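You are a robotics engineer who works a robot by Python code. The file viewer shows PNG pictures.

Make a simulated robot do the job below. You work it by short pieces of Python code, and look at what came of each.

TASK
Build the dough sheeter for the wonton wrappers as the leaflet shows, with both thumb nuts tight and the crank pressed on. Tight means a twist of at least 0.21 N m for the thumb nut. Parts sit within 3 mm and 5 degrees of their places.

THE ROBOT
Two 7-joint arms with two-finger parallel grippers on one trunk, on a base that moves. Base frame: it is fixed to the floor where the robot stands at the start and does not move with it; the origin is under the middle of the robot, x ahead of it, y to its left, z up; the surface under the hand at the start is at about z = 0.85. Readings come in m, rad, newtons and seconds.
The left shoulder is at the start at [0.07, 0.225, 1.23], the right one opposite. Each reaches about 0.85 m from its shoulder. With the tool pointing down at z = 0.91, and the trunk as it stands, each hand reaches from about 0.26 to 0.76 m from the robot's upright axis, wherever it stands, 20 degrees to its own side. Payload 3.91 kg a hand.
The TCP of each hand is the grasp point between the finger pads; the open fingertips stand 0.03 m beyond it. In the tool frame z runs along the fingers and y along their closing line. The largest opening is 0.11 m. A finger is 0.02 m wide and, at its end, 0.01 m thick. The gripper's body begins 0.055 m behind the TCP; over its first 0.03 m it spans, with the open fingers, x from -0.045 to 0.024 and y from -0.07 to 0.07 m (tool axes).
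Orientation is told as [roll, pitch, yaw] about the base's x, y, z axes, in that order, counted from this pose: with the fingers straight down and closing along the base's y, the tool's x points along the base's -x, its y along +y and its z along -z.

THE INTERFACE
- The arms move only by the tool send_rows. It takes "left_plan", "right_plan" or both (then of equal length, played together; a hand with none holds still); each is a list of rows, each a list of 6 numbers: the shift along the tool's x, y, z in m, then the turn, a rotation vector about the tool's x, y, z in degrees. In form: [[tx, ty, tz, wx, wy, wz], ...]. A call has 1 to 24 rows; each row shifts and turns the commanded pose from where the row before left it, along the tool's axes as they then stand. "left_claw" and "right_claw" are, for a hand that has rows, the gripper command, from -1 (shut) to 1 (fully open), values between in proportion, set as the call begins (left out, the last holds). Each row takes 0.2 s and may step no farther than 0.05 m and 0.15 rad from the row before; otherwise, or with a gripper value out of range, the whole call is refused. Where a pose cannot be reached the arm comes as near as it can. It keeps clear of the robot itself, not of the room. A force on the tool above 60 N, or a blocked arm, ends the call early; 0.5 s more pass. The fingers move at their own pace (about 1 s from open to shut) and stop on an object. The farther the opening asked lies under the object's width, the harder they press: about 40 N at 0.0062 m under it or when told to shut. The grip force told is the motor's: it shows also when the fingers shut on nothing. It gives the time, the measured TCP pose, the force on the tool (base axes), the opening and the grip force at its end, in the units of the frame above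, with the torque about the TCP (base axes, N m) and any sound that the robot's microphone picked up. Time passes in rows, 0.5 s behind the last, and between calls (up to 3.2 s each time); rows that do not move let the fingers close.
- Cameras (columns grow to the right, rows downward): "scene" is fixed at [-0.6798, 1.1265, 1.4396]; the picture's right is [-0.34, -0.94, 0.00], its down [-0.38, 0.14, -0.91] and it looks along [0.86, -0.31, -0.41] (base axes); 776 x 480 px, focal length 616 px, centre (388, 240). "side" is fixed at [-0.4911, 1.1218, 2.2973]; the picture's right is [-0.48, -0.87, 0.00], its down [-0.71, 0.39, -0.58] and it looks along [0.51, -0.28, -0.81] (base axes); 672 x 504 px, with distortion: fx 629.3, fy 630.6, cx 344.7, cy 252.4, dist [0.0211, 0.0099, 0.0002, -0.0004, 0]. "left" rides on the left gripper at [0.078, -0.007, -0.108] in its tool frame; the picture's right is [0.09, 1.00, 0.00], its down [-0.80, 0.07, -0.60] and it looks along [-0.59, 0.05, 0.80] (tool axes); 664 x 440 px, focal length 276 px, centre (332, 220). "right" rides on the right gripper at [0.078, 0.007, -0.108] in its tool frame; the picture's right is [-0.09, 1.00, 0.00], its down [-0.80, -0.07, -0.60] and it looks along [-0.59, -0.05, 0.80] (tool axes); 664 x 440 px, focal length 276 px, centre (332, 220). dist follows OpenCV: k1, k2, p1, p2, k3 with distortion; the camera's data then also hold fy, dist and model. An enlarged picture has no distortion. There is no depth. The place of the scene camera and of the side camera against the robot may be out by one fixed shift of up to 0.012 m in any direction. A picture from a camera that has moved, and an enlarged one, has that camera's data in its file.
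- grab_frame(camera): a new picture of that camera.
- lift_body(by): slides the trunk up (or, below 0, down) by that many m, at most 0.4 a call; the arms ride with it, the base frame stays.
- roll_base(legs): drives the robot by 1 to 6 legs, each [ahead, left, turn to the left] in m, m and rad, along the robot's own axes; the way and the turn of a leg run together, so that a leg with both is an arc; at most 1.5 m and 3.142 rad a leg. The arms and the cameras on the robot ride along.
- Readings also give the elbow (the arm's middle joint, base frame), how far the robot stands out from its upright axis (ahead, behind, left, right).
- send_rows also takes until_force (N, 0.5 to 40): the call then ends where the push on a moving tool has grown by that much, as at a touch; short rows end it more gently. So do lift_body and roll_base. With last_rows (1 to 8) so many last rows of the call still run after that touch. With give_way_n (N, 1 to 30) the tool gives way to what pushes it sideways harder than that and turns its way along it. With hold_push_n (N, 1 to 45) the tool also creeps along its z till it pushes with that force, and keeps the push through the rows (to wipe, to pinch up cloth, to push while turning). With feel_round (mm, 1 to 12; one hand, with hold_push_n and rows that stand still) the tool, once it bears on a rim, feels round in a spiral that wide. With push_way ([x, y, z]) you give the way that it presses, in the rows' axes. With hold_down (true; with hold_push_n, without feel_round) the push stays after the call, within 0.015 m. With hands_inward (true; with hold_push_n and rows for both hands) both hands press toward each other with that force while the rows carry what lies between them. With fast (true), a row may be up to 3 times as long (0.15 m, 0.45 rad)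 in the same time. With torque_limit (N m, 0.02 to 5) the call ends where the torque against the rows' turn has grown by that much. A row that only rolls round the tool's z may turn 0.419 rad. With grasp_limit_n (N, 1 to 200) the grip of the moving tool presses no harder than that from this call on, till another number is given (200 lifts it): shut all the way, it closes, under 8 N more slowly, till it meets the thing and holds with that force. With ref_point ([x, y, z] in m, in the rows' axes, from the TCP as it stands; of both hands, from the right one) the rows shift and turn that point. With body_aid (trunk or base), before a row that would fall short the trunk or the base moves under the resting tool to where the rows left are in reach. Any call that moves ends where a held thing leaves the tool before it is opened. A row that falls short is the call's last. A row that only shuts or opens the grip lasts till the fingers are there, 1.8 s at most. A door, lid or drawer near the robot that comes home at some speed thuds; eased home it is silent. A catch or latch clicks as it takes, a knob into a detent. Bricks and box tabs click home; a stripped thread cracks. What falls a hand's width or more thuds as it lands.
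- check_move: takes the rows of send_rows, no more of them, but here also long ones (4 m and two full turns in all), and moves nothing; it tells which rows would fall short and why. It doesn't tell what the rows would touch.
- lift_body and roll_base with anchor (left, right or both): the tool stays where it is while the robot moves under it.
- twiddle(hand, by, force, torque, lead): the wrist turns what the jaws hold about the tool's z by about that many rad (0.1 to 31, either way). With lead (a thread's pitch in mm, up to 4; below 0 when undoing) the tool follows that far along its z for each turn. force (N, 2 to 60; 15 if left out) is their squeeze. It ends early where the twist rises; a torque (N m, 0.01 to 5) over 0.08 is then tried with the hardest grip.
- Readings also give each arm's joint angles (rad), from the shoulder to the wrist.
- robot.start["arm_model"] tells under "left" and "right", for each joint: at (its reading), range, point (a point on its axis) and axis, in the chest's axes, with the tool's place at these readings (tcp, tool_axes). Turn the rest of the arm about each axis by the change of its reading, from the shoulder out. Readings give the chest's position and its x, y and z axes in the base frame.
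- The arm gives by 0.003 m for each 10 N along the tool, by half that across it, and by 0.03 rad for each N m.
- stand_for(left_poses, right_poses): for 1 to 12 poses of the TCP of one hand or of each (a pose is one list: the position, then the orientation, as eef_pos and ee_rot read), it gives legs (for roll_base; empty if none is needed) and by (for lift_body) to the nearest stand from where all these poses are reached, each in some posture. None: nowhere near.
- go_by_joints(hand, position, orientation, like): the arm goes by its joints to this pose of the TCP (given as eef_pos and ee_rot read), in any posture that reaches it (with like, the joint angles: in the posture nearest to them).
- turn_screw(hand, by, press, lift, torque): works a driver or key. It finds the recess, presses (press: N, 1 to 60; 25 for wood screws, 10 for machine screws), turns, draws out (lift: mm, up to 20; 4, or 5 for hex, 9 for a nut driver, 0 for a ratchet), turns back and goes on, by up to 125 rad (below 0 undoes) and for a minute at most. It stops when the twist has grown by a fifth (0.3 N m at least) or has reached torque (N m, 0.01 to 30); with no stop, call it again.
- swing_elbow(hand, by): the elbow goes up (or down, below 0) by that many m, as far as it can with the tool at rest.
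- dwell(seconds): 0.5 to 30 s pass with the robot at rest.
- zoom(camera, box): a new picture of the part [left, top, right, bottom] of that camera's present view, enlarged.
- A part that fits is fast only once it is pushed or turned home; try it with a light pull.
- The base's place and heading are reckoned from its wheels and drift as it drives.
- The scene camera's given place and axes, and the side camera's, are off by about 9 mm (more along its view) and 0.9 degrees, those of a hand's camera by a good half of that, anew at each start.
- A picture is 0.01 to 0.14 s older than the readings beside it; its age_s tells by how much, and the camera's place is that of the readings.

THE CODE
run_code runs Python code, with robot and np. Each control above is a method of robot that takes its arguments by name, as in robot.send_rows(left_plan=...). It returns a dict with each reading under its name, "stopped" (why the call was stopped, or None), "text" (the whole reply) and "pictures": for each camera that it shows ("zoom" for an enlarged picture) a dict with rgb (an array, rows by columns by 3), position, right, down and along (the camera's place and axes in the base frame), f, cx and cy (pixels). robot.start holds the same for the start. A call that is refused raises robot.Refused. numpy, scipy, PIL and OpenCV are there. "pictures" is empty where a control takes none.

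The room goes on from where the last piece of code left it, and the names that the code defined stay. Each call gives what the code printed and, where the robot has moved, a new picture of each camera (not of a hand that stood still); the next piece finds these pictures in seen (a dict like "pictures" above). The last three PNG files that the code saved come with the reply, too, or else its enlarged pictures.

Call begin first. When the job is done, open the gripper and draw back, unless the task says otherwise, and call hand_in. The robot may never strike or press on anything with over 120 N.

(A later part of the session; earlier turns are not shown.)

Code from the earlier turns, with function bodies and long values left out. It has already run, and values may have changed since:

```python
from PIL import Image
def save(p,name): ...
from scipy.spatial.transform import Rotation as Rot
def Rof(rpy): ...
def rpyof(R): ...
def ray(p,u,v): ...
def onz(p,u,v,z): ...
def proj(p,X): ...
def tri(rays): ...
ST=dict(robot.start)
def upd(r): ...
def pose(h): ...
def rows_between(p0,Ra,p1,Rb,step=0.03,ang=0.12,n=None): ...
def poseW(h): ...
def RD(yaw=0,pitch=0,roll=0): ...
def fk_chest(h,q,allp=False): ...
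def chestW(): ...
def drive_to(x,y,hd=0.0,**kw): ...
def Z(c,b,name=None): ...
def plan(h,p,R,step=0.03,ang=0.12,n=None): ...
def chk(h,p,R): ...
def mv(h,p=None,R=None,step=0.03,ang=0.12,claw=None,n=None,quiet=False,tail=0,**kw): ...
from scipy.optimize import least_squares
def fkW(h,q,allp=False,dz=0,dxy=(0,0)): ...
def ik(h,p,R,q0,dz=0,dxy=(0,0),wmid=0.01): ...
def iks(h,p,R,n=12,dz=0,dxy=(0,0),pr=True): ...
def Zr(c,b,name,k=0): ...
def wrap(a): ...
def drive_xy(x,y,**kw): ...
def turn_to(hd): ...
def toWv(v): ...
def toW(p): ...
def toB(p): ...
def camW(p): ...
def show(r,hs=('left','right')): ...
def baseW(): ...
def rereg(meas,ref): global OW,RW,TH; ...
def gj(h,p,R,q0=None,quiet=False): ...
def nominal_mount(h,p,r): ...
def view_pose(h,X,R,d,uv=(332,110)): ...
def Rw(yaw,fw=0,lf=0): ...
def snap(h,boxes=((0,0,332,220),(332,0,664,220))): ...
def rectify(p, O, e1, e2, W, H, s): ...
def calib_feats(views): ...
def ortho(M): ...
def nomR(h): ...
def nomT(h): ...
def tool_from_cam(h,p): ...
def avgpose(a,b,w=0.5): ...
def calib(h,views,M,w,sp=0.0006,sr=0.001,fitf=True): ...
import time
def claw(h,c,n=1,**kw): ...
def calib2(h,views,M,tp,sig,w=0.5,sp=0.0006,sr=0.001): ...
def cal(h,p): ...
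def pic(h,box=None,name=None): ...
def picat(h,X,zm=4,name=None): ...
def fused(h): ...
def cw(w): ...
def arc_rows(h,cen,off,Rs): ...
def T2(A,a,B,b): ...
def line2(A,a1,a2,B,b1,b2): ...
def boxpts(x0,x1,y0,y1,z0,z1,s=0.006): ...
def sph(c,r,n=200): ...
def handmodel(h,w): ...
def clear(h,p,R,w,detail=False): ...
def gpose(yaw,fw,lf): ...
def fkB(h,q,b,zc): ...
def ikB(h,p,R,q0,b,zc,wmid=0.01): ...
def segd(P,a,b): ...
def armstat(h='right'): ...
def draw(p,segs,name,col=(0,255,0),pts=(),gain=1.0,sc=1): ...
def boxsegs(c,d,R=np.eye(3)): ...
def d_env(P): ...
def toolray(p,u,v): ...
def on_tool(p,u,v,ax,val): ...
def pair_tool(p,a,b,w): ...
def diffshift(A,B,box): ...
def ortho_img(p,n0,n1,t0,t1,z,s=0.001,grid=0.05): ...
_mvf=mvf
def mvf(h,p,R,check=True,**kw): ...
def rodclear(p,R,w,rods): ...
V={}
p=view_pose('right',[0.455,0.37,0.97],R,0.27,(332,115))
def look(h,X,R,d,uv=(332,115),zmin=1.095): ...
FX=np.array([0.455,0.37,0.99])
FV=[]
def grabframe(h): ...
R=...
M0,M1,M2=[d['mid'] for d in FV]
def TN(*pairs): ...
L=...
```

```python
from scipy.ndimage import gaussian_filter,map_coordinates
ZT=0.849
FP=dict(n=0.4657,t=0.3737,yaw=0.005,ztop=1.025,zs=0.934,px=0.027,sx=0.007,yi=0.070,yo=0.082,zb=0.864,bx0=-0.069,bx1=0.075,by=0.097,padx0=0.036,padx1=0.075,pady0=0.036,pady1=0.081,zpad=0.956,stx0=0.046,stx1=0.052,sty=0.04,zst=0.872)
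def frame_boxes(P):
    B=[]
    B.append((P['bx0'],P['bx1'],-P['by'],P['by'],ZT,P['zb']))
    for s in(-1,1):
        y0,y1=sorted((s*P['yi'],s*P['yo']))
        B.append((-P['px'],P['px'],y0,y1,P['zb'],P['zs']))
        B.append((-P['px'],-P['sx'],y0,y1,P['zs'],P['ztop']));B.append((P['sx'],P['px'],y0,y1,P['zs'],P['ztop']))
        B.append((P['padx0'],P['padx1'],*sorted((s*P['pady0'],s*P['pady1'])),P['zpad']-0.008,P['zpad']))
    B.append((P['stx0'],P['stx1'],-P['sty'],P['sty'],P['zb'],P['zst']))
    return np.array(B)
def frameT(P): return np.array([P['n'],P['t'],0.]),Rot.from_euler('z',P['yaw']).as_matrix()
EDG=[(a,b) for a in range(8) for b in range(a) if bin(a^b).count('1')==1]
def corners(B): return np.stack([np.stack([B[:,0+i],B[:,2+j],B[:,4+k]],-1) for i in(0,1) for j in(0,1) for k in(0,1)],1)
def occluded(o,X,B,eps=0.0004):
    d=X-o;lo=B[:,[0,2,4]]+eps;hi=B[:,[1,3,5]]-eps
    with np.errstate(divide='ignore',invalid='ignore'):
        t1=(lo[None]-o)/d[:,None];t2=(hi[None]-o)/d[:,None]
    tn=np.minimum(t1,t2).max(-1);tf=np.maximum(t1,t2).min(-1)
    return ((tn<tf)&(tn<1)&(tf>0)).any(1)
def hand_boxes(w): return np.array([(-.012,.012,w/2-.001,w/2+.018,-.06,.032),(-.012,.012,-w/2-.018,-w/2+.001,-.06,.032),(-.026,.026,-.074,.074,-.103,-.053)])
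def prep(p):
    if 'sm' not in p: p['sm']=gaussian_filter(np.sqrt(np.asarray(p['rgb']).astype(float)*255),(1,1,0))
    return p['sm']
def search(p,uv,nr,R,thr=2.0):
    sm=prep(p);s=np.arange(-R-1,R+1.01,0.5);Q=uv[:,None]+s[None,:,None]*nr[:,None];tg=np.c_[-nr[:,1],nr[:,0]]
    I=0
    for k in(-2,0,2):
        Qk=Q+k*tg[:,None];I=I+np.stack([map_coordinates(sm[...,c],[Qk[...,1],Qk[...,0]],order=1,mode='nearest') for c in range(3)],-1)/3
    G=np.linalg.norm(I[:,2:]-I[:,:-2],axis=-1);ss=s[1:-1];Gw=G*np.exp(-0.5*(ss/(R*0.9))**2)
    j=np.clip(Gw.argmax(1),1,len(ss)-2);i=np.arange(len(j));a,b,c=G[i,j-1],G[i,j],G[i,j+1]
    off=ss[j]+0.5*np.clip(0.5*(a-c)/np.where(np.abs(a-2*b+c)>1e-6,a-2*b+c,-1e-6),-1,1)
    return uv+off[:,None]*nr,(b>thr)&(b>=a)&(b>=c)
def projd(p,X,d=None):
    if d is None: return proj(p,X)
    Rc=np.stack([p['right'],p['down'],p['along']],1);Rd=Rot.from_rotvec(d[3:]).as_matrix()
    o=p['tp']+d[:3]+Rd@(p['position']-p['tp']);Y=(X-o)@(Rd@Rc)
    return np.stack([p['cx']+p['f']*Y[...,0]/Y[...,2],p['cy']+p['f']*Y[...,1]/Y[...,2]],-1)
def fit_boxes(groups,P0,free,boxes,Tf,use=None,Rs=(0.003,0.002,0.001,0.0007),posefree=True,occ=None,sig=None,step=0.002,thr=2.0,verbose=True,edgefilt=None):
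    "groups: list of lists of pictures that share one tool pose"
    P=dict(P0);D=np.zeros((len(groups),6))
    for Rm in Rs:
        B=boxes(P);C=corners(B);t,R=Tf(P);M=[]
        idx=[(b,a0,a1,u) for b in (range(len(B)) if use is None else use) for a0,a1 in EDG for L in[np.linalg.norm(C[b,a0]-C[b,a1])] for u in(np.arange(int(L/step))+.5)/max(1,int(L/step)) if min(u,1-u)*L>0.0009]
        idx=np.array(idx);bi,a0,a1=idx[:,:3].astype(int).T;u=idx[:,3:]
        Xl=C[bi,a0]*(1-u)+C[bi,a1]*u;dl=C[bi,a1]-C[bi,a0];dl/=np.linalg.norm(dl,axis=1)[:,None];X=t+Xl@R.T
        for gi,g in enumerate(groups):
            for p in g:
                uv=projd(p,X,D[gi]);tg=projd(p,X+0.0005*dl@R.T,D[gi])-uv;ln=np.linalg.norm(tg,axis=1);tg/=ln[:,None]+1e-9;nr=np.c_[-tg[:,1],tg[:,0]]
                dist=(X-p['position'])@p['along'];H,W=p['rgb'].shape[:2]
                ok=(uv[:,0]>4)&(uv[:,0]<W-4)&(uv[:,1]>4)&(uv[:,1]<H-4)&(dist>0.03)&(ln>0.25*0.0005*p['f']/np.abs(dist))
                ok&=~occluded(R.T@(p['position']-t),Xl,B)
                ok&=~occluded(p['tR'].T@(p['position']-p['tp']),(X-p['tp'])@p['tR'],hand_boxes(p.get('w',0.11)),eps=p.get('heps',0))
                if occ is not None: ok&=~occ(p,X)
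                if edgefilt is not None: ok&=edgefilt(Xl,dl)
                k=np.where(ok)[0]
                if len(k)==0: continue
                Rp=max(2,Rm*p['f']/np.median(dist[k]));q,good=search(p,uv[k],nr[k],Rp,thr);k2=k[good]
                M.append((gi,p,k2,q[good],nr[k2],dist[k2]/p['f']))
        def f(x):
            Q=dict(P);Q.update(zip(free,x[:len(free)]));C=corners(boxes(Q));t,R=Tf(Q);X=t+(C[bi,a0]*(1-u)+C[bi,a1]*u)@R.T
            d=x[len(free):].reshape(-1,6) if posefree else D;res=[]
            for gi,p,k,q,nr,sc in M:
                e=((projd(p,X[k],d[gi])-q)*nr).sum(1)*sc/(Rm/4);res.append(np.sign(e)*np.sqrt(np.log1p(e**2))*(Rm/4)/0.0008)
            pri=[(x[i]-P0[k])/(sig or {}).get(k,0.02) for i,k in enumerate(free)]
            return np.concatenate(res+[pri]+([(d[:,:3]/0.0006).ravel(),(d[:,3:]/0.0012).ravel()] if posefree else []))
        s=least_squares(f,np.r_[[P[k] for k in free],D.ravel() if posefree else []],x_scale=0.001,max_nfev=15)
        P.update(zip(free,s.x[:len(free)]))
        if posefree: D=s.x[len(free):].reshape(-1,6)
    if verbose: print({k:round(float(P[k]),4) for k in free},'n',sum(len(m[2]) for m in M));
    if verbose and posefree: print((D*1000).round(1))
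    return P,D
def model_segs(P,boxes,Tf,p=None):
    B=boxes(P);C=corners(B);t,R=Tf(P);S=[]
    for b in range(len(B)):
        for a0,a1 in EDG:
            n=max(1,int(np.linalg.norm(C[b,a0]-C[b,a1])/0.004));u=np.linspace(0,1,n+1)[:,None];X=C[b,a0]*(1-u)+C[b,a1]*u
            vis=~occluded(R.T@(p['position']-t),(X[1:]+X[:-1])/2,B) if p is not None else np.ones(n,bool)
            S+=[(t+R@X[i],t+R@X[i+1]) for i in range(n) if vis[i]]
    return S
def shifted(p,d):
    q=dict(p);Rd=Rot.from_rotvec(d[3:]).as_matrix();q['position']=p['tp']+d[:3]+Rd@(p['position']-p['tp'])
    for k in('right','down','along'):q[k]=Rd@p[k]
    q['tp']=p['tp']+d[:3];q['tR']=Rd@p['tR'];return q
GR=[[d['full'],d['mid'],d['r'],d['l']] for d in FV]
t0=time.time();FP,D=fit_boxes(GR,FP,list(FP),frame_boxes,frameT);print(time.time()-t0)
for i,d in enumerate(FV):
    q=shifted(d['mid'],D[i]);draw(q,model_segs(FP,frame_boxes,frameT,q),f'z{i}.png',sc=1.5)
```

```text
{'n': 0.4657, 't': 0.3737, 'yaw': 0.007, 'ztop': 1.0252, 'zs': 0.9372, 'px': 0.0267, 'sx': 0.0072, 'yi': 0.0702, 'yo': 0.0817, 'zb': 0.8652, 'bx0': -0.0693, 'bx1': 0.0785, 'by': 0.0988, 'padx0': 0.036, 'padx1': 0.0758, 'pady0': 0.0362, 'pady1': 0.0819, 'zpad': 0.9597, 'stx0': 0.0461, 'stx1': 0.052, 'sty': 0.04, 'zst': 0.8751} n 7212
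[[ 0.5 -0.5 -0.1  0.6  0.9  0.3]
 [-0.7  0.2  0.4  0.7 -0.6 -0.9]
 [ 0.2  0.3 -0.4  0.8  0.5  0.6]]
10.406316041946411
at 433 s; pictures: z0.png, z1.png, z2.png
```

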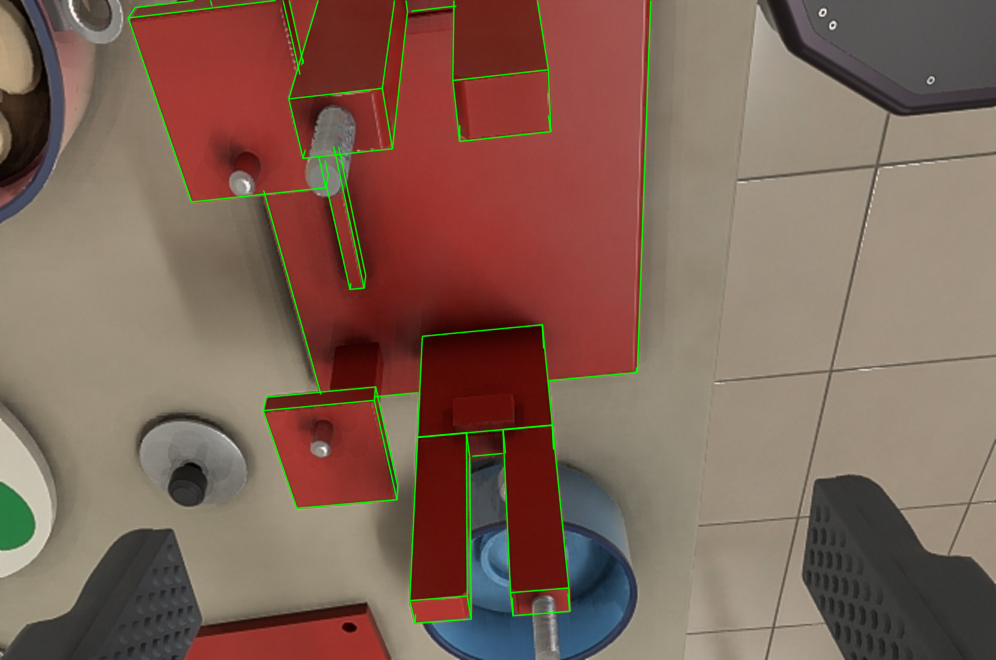

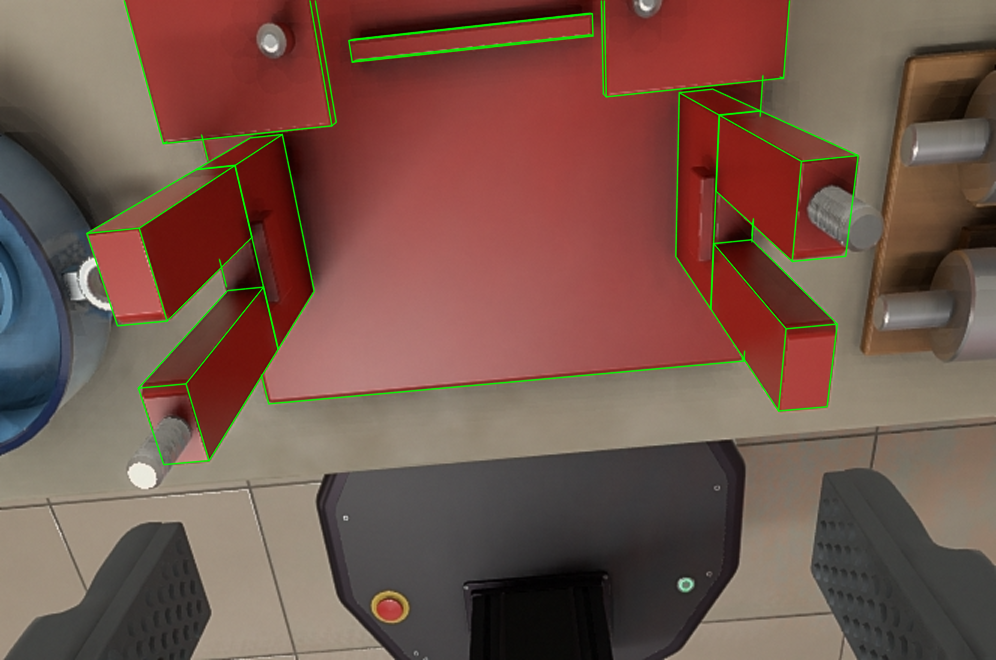

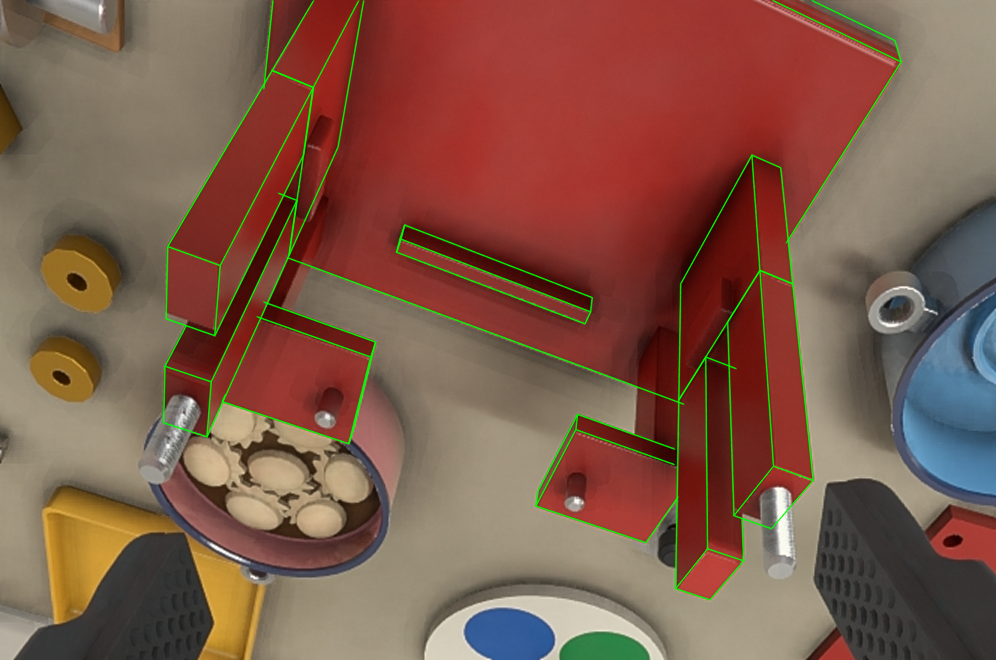

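```python
RX=np.array([0.44,0.125,0.88])
r=mvf('right',[0.42,0.12,1.12],Rw(10,10,0),quiet=True)
look('right',RX,Rw(0,5,0),0.26,(332,120),zmin=0.97);R1=picat('right',RX,2,'z0.png');R1f=pic('right')
look('right',RX,Rw(90,0,0),0.26,(332,120),zmin=0.97);R2=picat('right',RX,2,'z1.png');R2f=pic('right')
show(ST,('right',))
```

```text
t=442.2 stop=None
 right pW=[0.4405 0.1284 1.0204] rpyW=[ 0.23 -0.29 90.07] F=[ 0.5 -0.1  0.1] T=[-0.    0.04  0.  ] w=0.1099 g=0.0 q=[ 1.89  0.85 -2.2   1.89 -1.13  0.08  0.99]
at 442 s; pictures: scene, right, side, z0.png, z1.png
```

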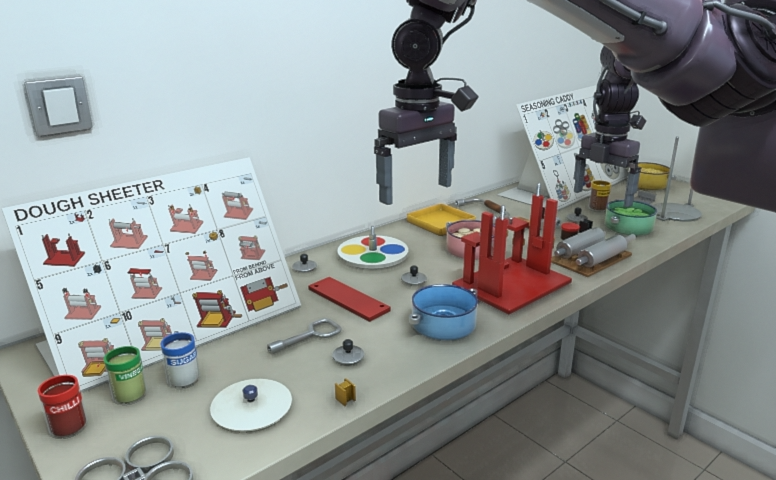

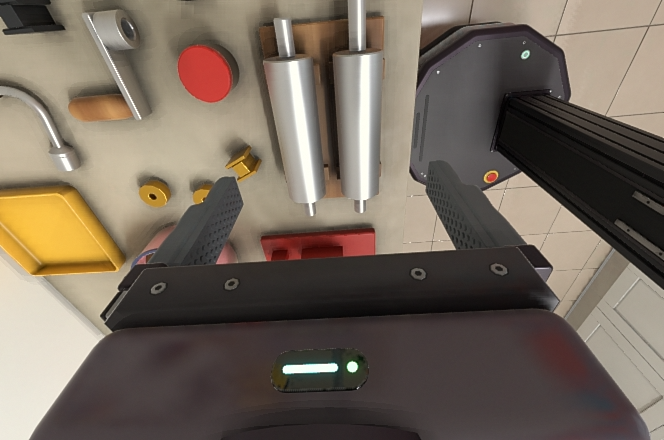

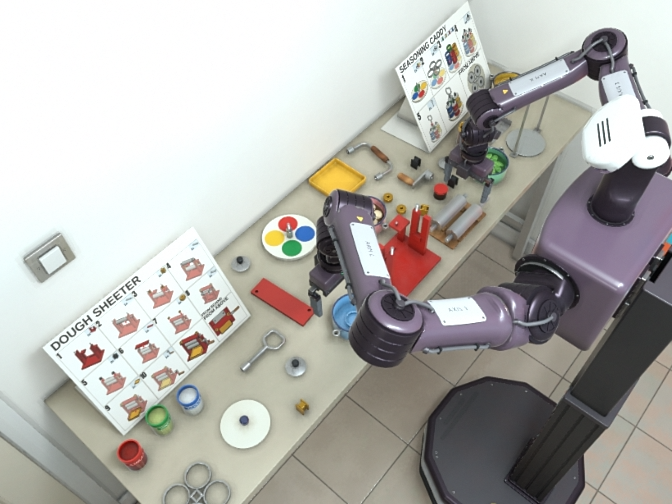

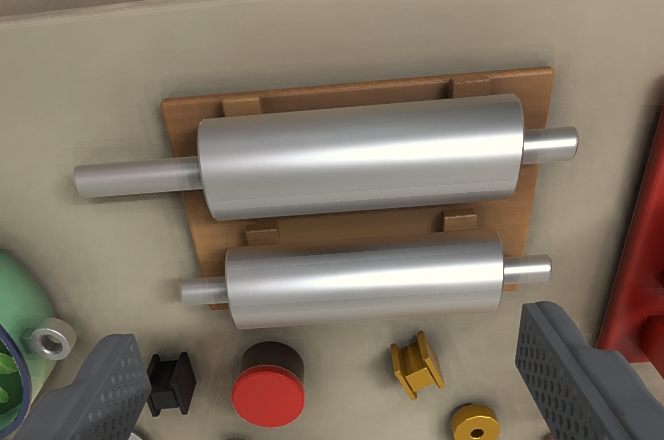

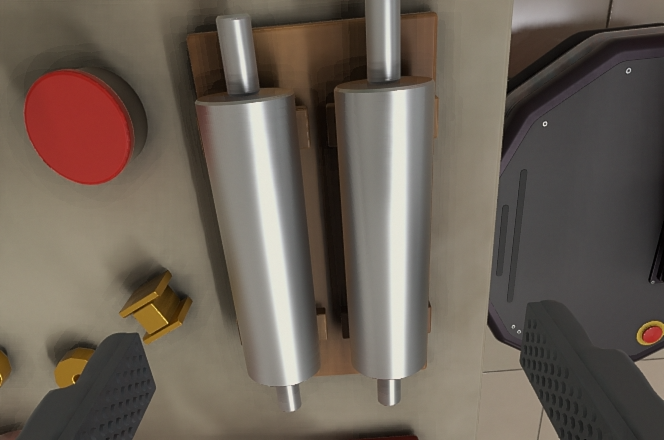

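```python
def cyl_curves(c,a,r,s0,s1,o,ns=20,nc=24,ends=(True,True),sil=True):
    a=a/np.linalg.norm(a);v=o-c;so=v@a;v=v-so*a;d=np.linalg.norm(v);e1=v/d;e2=np.cross(a,e1);X=[];T=[];V=[]
    al=np.arccos(min(r/d,1))
    if sil:
        for sg in(-1,1):
            s=np.linspace(s0,s1,ns+2)[1:-1,None];X.append(c+s*a+r*(np.cos(al)*e1+sg*np.sin(al)*e2));T.append(np.tile(a,(ns,1)));V.append(np.ones(ns,bool))
    th=(np.arange(nc)+.5)*2*np.pi/nc-np.pi
    for s,sg,en in((s0,-1,ends[0]),(s1,1,ends[1])):
        if not en: continue
        X.append(c+s*a+r*(np.cos(th)[:,None]*e1+np.sin(th)[:,None]*e2));T.append(-np.sin(th)[:,None]*e1+np.cos(th)[:,None]*e2)
        V.append((np.abs(th)<al-0.15)|((so-s)*sg>0.01))
    return np.vstack(X),np.vstack(T),np.concatenate(V)
def cyl_occ(o,X,c,a,r,s0,s1):
    u=np.linspace(0.5,0.997,120)[None,:,None];Q=o+(X-o)[:,None]*u-c;s=Q@a;rr=np.linalg.norm(Q-s[...,None]*a,axis=-1)
    return ((s>s0+3e-4)&(s<s1-3e-4)&(rr<r-3e-4)).any(1)
def fit_curves(pics,P0,free,curves,occ=None,Rs=(0.003,0.002,0.001,0.0006),thr=2.0,sig=None,verbose=True,handocc=True):
    P=dict(P0)
    for Rm in Rs:
        M=[]
        for p in pics:
            X,T,vis=curves(P,p);uv=proj(p,X);tg=proj(p,X+0.0003*T)-uv;ln=np.linalg.norm(tg,axis=1);tg/=ln[:,None]+1e-9;nr=np.c_[-tg[:,1],tg[:,0]]
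            dist=(X-p['position'])@p['along'];H,W=p['rgb'].shape[:2]
            ok=vis&(uv[:,0]>4)&(uv[:,0]<W-4)&(uv[:,1]>4)&(uv[:,1]<H-4)&(dist>0.03)&(ln>0.25*0.0003*p['f']/np.abs(dist))
            if handocc and 'tR' in p: ok&=~occluded(p['tR'].T@(p['position']-p['tp']),(X-p['tp'])@p['tR'],hand_boxes(p.get('w',0.11)),eps=0)
            if occ is not None: ok&=~occ(P,p,X)
            k=np.where(ok)[0]
            if len(k)==0: continue
            q,good=search(p,uv[k],nr[k],max(2,Rm*p['f']/np.median(dist[k])),thr);k2=k[good];M.append((p,k2,q[good],nr[k2],dist[k2]/p['f']))
        def f(x,raw=False):
            Q=dict(P);Q.update(zip(free,x));res=[]
            for p,k,q,nr,sc in M:
                e=((proj(p,curves(Q,p)[0][k])-q)*nr).sum(1)*sc
                res.append(e if raw else np.sign(e)*np.sqrt(np.log1p((e/(Rm/4))**2))*(Rm/4)/0.0005)
            return np.concatenate(res+([] if raw else [[(x[i]-P0[k])/(sig or {}).get(k,0.05) for i,k in enumerate(free)]]))
        s=least_squares(f,[P[k] for k in free],x_scale=0.001,max_nfev=20);P.update(zip(free,s.x))
    if verbose: print({k:round(float(P[k]),4) for k in free},'n',sum(len(m[1]) for m in M),'med err mm',round(float(np.median(np.abs(f(s.x,True))))*1000,2))
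    return P
def draw_curves(p,Ps,name,curves,occ=None,sc=1.5,gain=1.0,segs=()):
    S=list(segs)
    for P in Ps:
        X,T,vis=curves(P,p)
        if occ is not None: vis=vis&~occ(P,p,X)
        S+=[(x-0.0006*t,x+0.0006*t) for x,t in zip(X[vis],T[vis])]
    draw(p,S,name,sc=sc,gain=gain)
def axis_of(P): return np.array([-np.sin(P['yaw'])*np.cos(P['el']),np.cos(P['yaw'])*np.cos(P['el']),np.sin(P['el'])])
def roller_curves(P,p):
    c=np.array([P['n'],P['t'],P['z']]);a=axis_of(P);o=p['position']
    L=[cyl_curves(c,a,P['r'],-P['hl'],P['hl'],o,40,36),cyl_curves(c,a,P['rs'],-P['e0'],-P['hl'],o,12,14,(True,False)),cyl_curves(c,a,P['rs'],P['hl'],P['e1'],o,12,14,(False,True))]
    return [np.concatenate([l[i] for l in L]) for i in range(3)]
def roller_occ(P,p,X):
    c=np.array([P['n'],P['t'],P['z']]);a=axis_of(P)
    return cyl_occ(p['position'],X,c,a,P['r'],-P['hl'],P['hl'])|cyl_occ(p['position'],X,c,a,P['rs'],-P['e0'],P['e1'])
print(T2(R1,(578,143),R2,(390,405)),T2(R1,(552,268),R2,(290,410)),T2(R1,(180,293),R2,(233,16)))
print([onz(R1,*uv,0.878) for uv in[(76,182),(203,120),(217,219),(518,95),(514,196),(229,248),(237,328),(500,232),(499,308)]])
```

```text
(array([0.4161, 0.2292, 0.8816]), 0.4) (array([0.473 , 0.2295, 0.8794]), 0.3) (array([0.4701, 0.0474, 0.8822]), 0.7)
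[array([0.415 , 0.0141, 0.878 ]), array([0.3954, 0.0753, 0.878 ]), array([0.4362, 0.0722, 0.878 ]), array([0.3968, 0.2025, 0.878 ]), array([0.4369, 0.2065, 0.878 ]), array([0.4504, 0.0749, 0.878 ]), array([0.4945, 0.0702, 0.878 ]), array([0.4531, 0.2023, 0.878 ]), array([0.4938, 0.2068, 0.878 ])]
at 442 s; pictures: none, as the robot has not moved
```

```python
RA=dict(n=0.4158,t=0.139,z=0.88,yaw=0.0,el=0.0,r=0.02,hl=0.064,rs=0.006,e0=0.123,e1=0.09)
RB=dict(n=0.4722,t=0.139,z=0.88,yaw=0.0,el=0.0,r=0.02,hl=0.064,rs=0.006,e0=0.09,e1=0.09)
fr=['n','t','z','yaw','r','hl','rs','e0','e1']
RA=fit_curves([R1,R2,R1f,R2f],RA,fr,roller_curves,roller_occ);RB=fit_curves([R1,R2,R1f,R2f],RB,fr,roller_curves,roller_occ)
draw_curves(R1,[RA,RB],'z0.png',roller_curves,roller_occ);draw_curves(R2,[RA,RB],'z1.png',roller_curves,roller_occ)
```

```text
{'n': 0.416, 't': 0.1375, 'z': 0.8775, 'yaw': -0.0088, 'r': 0.0202, 'hl': 0.0638, 'rs': 0.0066, 'e0': 0.1211, 'e1': 0.0899} n 484 med err mm 0.12
{'n': 0.4724, 't': 0.1369, 'z': 0.8775, 'yaw': -0.0088, 'r': 0.0201, 'hl': 0.0636, 'rs': 0.0065, 'e0': 0.0888, 'e1': 0.0897} n 484 med err mm 0.1
at 442 s; pictures: z0.png, z1.png
```

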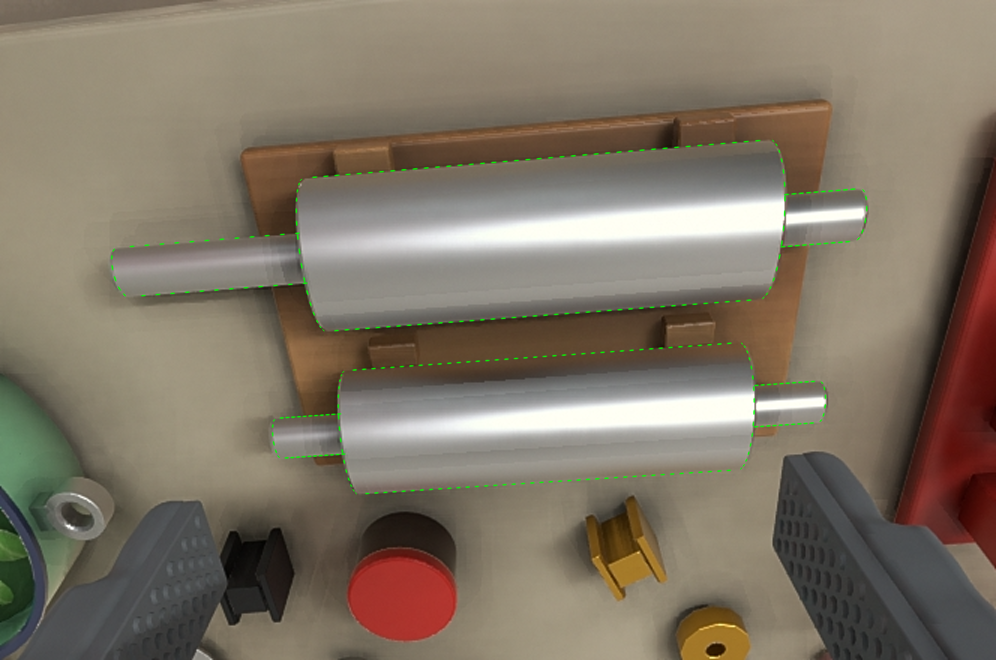

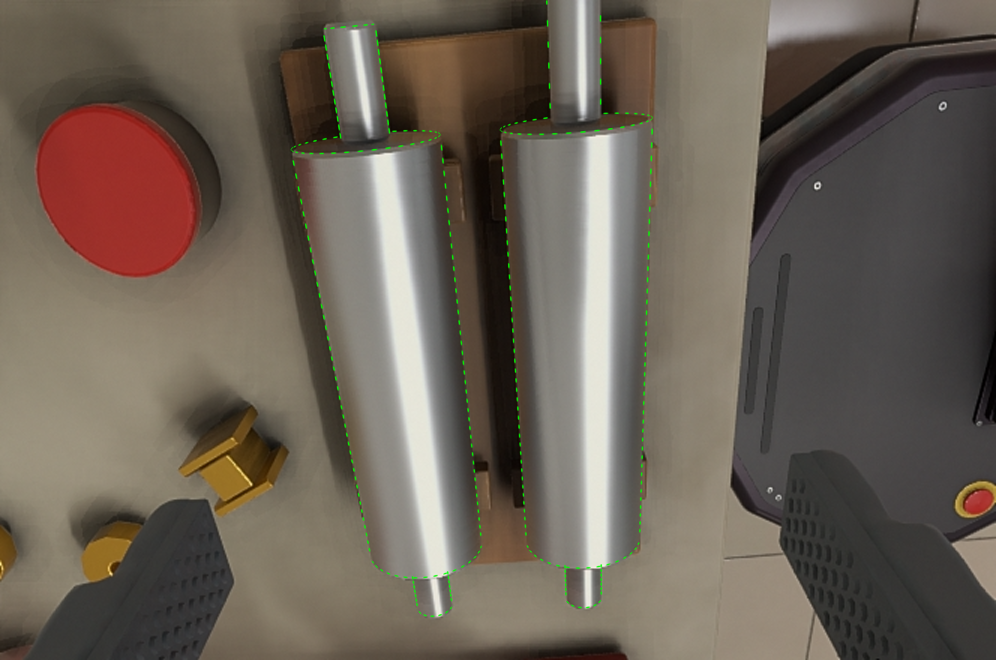

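```python
def settle(h,p,R,tol=0.0009,n=2,**kw):
    for i in range(n):
        p1,R1=fused(h)
        if np.linalg.norm((p1-p)[:2])<tol and abs(p1[2]-p[2])<0.0015: break
        _mvf(h,p1+(np.array(p)-p1)*0.8,R,quiet=True,**kw)
    p1,R1=fused(h);print('  at',p1,'err',((p1-p)*1000).round(1),np.degrees(Rot.from_matrix(R1@R.T).as_rotvec()).round(2))
Rr=RD(90+np.degrees(RA['yaw']));pr=np.array([RA['n'],RA['t']-0.0015,RA['z']+0.018])
r=mvf('right',pr+[0,0,0.045],Rr,claw=cw(0.047),quiet=True,tail=3)
settle('right',pr+[0,0,0.045],Rr)
q=pic('right',[166,20,498,240]);q['w']=0.047
RA2=fit_curves([q],RA,['n','t','yaw'],roller_curves,roller_occ);draw_curves(q,[RA2],'z0.png',roller_curves,roller_occ)
print(q['tR'].T@(np.array([RA2['n'],RA2['t'],RA2['z']])-q['tp']))
```

```text
at [0.4167 0.1358 0.9414] err [ 0.7 -0.2  0.8] [-0.    0.14  0.1 ]
{'n': 0.4155, 't': 0.1372, 'yaw': -0.0079} n 67 med err mm 0.09
[-0.0013  0.001   0.0638]
at 446 s; pictures: scene, right, side, z0.png
```

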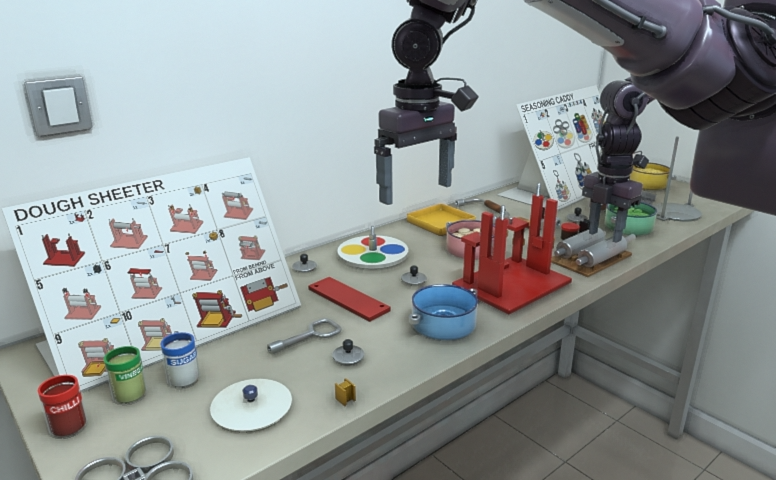

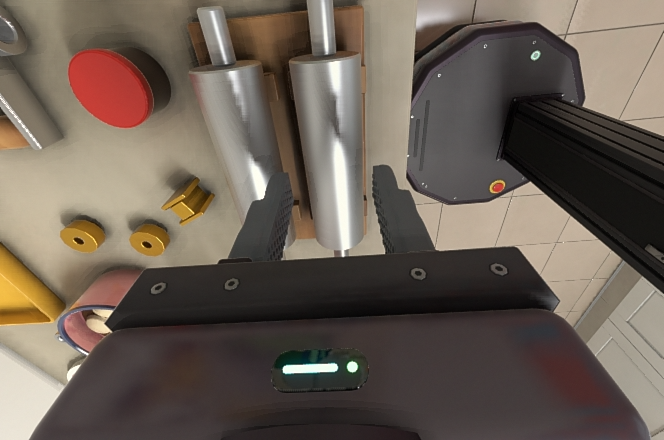

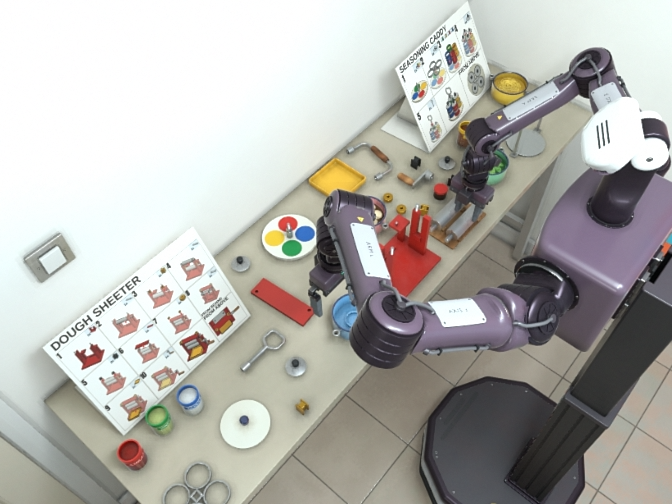

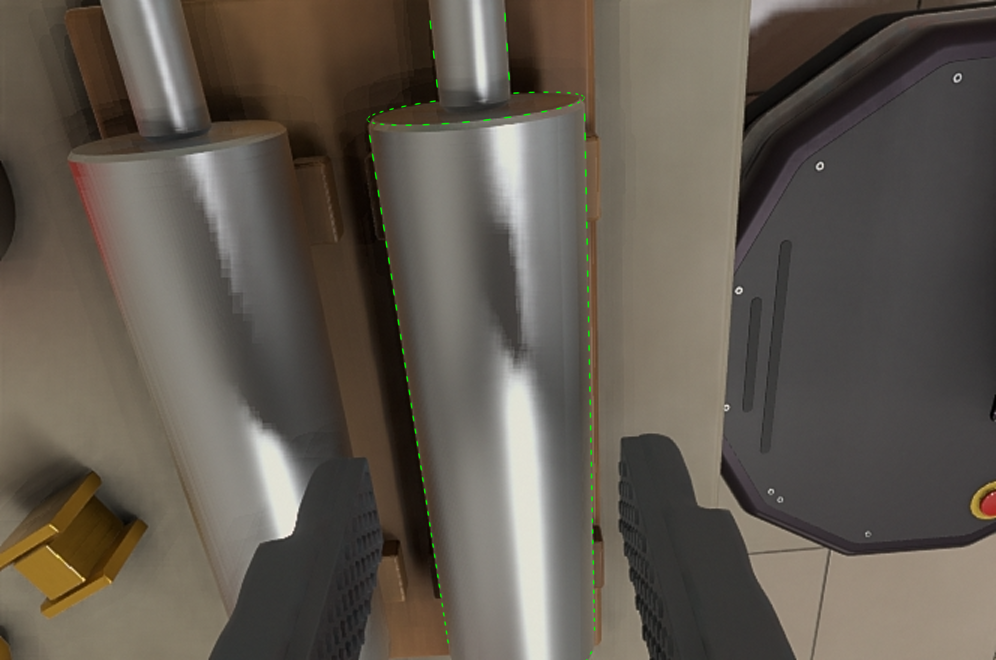

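```python
def rel(h,d,step=0.01,rot=None,tail=1,quiet=False,claw=None,**kw):
    "relative move of the commanded pose by d (W axes); rot: rotation vector in W axes, degrees"
    p0,Ra=poseW(h);Rb=Ra if rot is None else Rot.from_rotvec(rot,degrees=True).as_matrix()@Ra
    rows=rows_between(p0,Ra,p0+np.array(d,float),Rb,step,0.1)+[[0]*6]*tail
    for i in range(0,len(rows),24):
        a={h+'_plan':rows[i:i+24]}
        if claw is not None: a[h+'_claw']=claw
        r=upd(robot.send_rows(**a,**kw))
        if r['stopped']: break
    if not quiet: show(r,(h,))
    return r
r=rel('right',[-0.001,0,-0.046],step=0.005,until_force=6)
if not r['stopped']:
    r=claw('right',-1,6,grasp_limit_n=40);show(r,('right',))
    H1=pic('right',[166,0,498,220])
    r=rel('right',[0,0,0.007],step=0.002,tail=6)
    H2=pic('right',[166,0,498,220],'z0.png');print(diffshift(H1,H2,(250,20,420,120)))
```

```text
t=448.2 stop=None
 right pW=[0.4146 0.1353 0.8935] rpyW=[ 0.23  0.17 89.55] F=[ 0.1 -0.6  1.8] T=[ 0.02 -0.04 -0.02] w=0.0469 g=0.1 q=[ 1.48  0.81 -2.12  1.74 -0.97 -0.16  0.92]
t=450.0 stop=None
 right pW=[0.4164 0.1356 0.8948] rpyW=[ 0.    0.17 89.55] F=[ 1.1 -0.6 -0.5] T=[-0.07  0.02  0.02] w=0.0396 g=40.1 q=[ 1.48  0.81 -2.12  1.75 -0.97 -0.16  0.92]
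t=452.1 stop=None
 right pW=[0.4148 0.135  0.8992] rpyW=[ 0.11 -0.06 89.55] F=[-0.4 -0.1 -6.7] T=[0.03 0.02 0.  ] w=0.0396 g=39.8 q=[ 1.5   0.82 -2.12  1.76 -0.98 -0.16  0.92]
((0, 0), 0.993)
at 452 s; pictures: scene, right, side, z0.png
```

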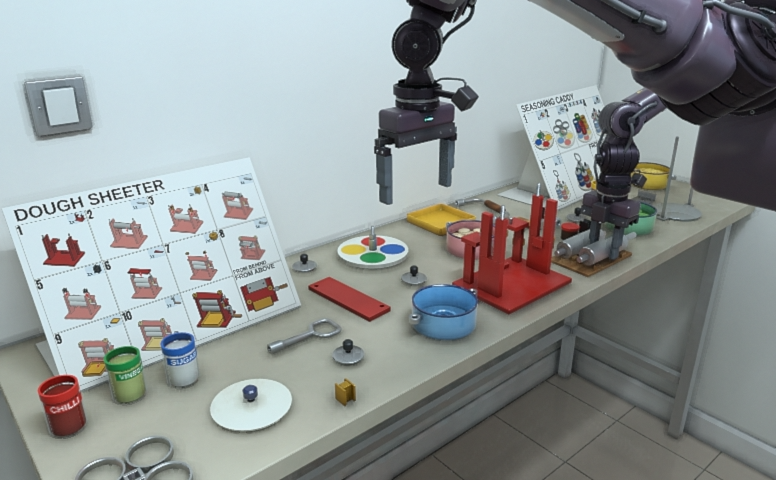

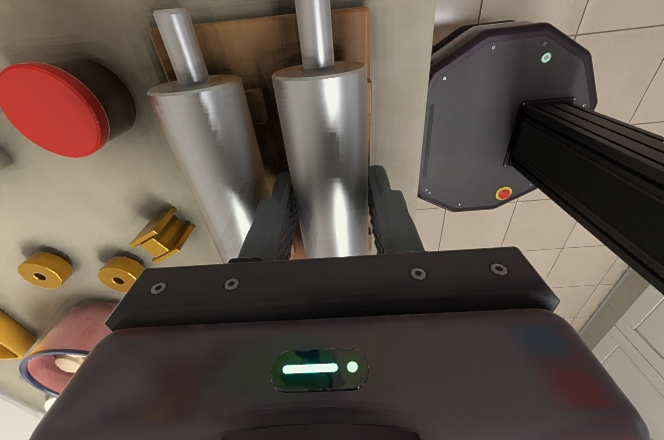

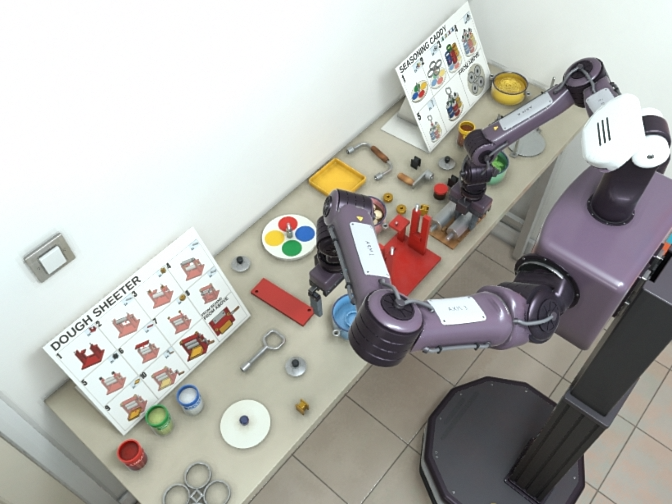

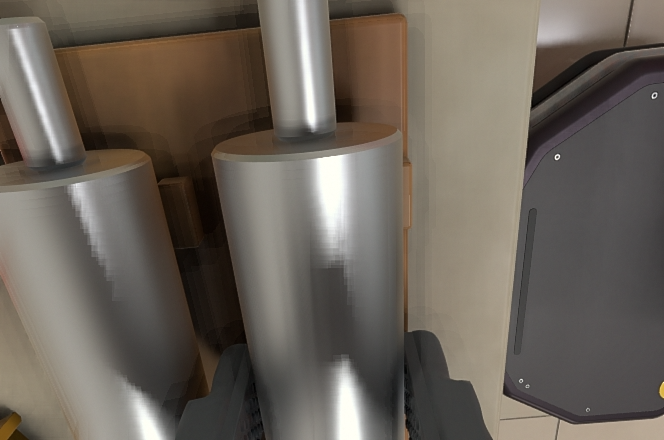

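```python
r=rel('right',[0,0,0.06],step=0.01,quiet=True,tail=0)
Rf=RD(90+np.degrees(FP['yaw']))
r=mvf('right',[0.43,0.14,1.105],Rf,step=0.02,quiet=True,tail=0)
r=mvf('right',[FP['n'],FP['t']-0.002,1.105],Rf,step=0.02,quiet=True)
r=mvf('right',[FP['n'],FP['t']-0.002,1.062],Rf,step=0.008,until_force=5,tail=2)
H2=pic('right',[166,0,498,220]);print(diffshift(H1,H2,(250,110,420,200)))
look('left',[0.465,0.45,1.0],Rw(-90,0,-35),0.30,(332,130),zmin=1.0);show(ST,('left',))
```

```text
t=461.6 stop=None
 right pW=[0.4627 0.3732 1.0582] rpyW=[ 0.06 -0.06 90.47] F=[-0.3  0.4 -5.8] T=[-0.02  0.01  0.  ] w=0.0396 g=39.9 q=[ 1.86  0.14 -2.01  1.57 -1.17  0.28  1.42]
  fused [0.4628 0.3731 1.0601] err mm [-2.9  1.4 -1.9] deg [0.09 0.1  0.08]
((-1, 0), 0.905)
t=465.9 stop=None
 left pW=[0.4609 0.5633 1.1342] rpyW=[ -0.11 -35.07 -90.01] F=[-0.8 -0.3  0.5] T=[0.05 0.01 0.01] w=0.11 g=0.0 q=[ 2.08  1.09 -2.16  1.89 -0.89  0.59  0.93]
at 466 s; pictures: scene, right, left, side, 715_zoom.png
```

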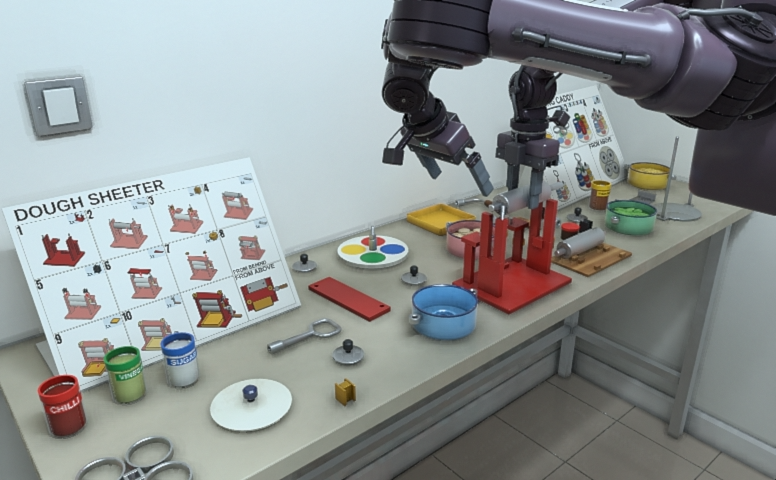

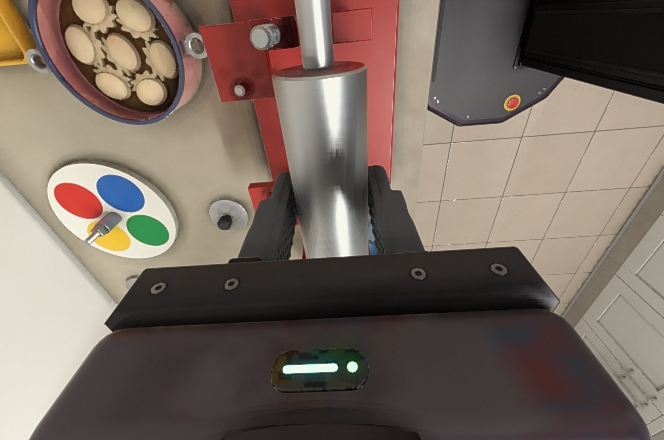

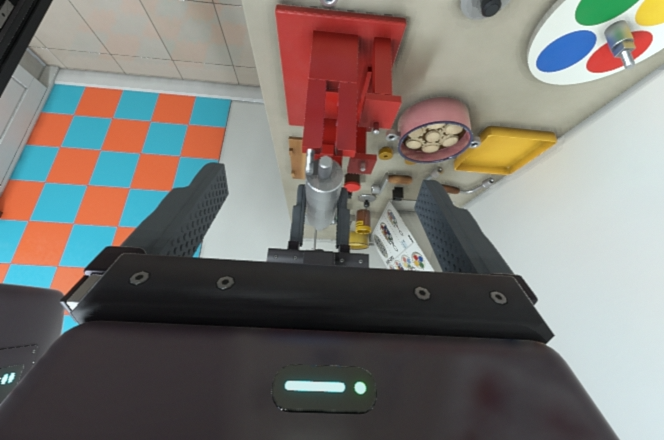

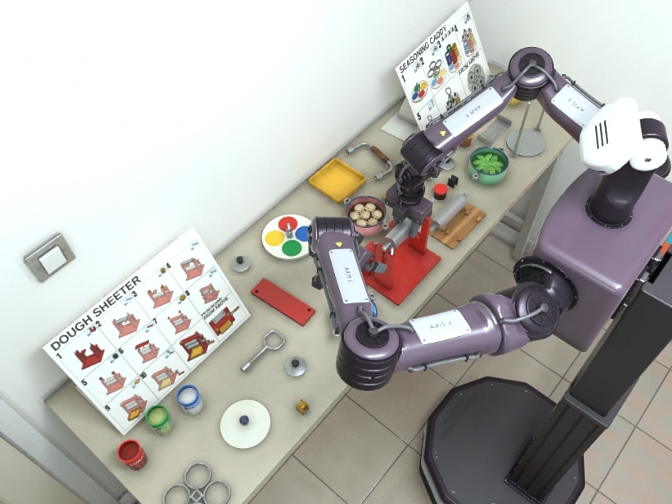

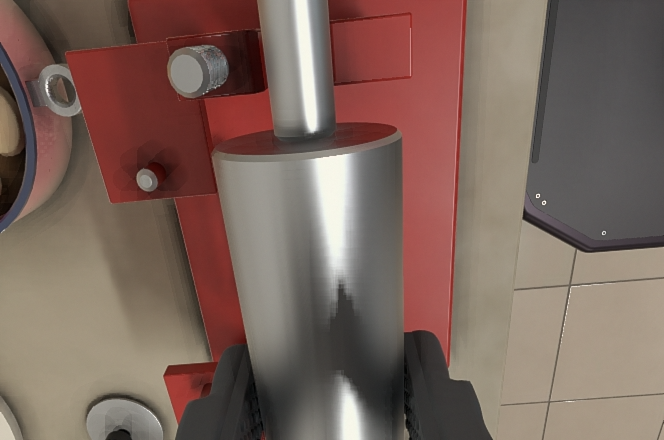

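```python
def toF(X):
    t,R=frameT(FP);return (np.array(X)-t)@R
def fromF(X):
    t,R=frameT(FP);return t+np.array(X)@R.T
def withw(p,h): p['w']=ST[h+'_grip_width'];return p
def register(groups,occ=None,Rs=(0.003,0.0015,0.0008),verbose=True):
    _,D=fit_boxes(groups,FP,[],frame_boxes,frameT,Rs=Rs,occ=occ,verbose=verbose,step=0.0015)
    return [[shifted(p,D[i]) for p in g] for i,g in enumerate(groups)]
def frame_occ(p,X):
    t,R=frameT(FP);return occluded(R.T@(p['position']-t),(X-t)@R,frame_boxes(FP))
def roller_check(RP,z_off=0.017,names=('z0.png','z1.png')):
    tp,tR=fused('right');c=tp+tR@[-0.0015,0,z_off];P=dict(RP,n=c[0],t=c[1],z=c[2],yaw=FP['yaw'],el=0.0)
    gr=[withw(pic('right',[166,0,498,220]),'right'),withw(pic('right'),'right')]
    gl=[withw(picat('left',[0.465,0.45,min(c[2],1.02)],4),'left'),withw(picat('left',[0.465,0.45,0.96],2),'left')]
    gr,gl=register([gr,gl],occ=lambda p,X:roller_occ(P,p,X))
    oc=lambda P,p,X:roller_occ(P,p,X)|frame_occ(p,X)
    P=fit_curves(gr+gl,P,['n','t','z','yaw','el'],roller_curves,oc)
    a=axis_of(P);c=np.array([P['n'],P['t'],P['z']])
    print('centre F',toF(c),'at R post',toF(c-0.076*a),'at L post',toF(c+0.076*a),'in tool',gr[0]['tR'].T@(c-gr[0]['tp']))
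    for g,nm in zip((gr,gl),names): draw_curves(g[0],[P],nm,roller_curves,oc,segs=model_segs(FP,frame_boxes,frameT,g[0]))
    return P
PA=roller_check(RA)
```

```text
{} n 2075
[[-0.2  0.5 -1.6  1.   0.5  0.1]
 [ 0.5  1.1  1.9  0.1  0.1 -0. ]]
{'n': 0.463, 't': 0.3743, 'z': 1.0433, 'yaw': 0.0068, 'el': 0.0215} n 249 med err mm 0.08
centre F [-0.0027  0.0006  1.0433] at R post [-0.0027 -0.0754  1.0417] at L post [-0.0027  0.0765  1.0449] in tool [-0.001  -0.0003  0.0153]
at 466 s; pictures: z0.png, z1.png
```

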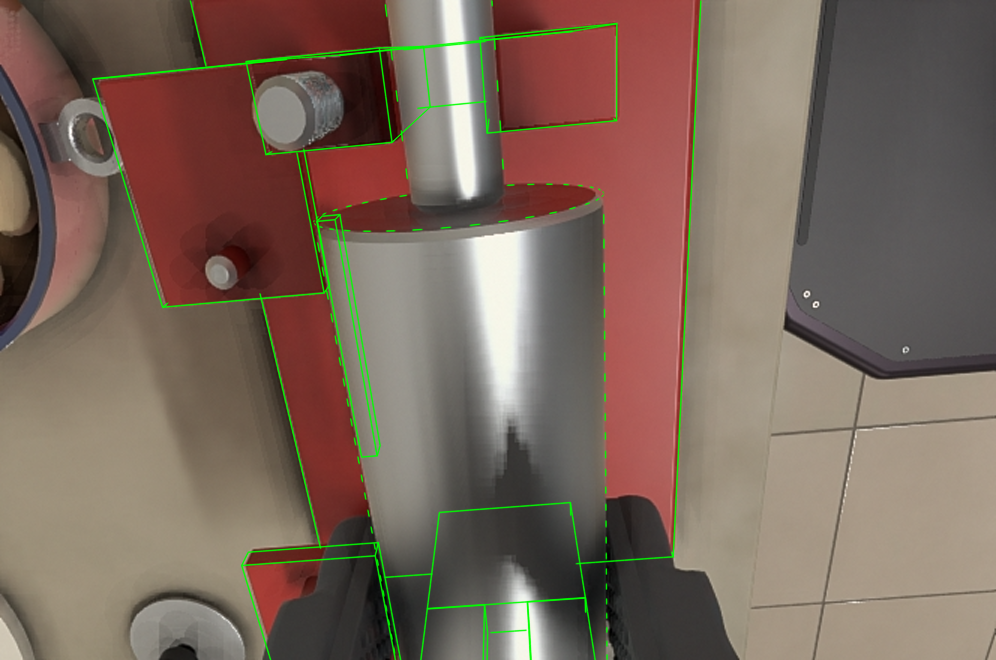

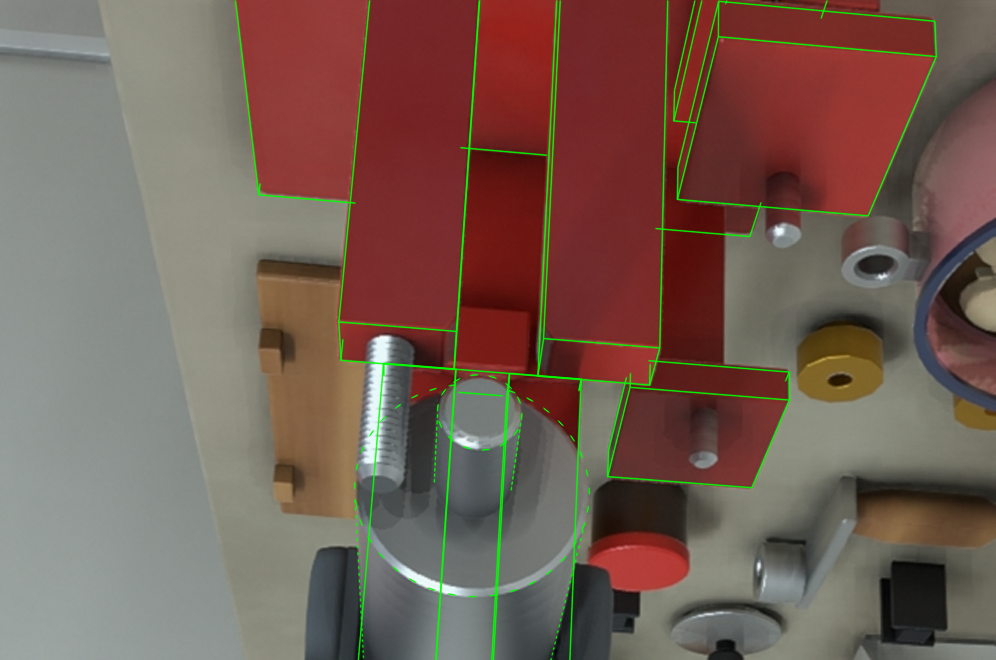

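```python
r=rel('right',[0.0027,-0.0006,-0.006],step=0.003,quiet=True,tail=2)
PA=roller_check(RA)
```

```text
{} n 1952
[[-0.8  0.3 -0.2 -0.4  0.4  0.2]
 [ 0.5  1.   1.9  0.3  0.2 -0.1]]
{'n': 0.4659, 't': 0.3732, 'z': 1.0372, 'yaw': 0.0096, 'el': 0.0149} n 273 med err mm 0.06
centre F [ 0.0002 -0.0006  1.0372] at R post [ 0.0004 -0.0765  1.036 ] at L post [0.     0.0754 1.0383] in tool [-0.0011 -0.0001  0.0166]
at 467 s; pictures: scene, right, side, z0.png, z1.png
```

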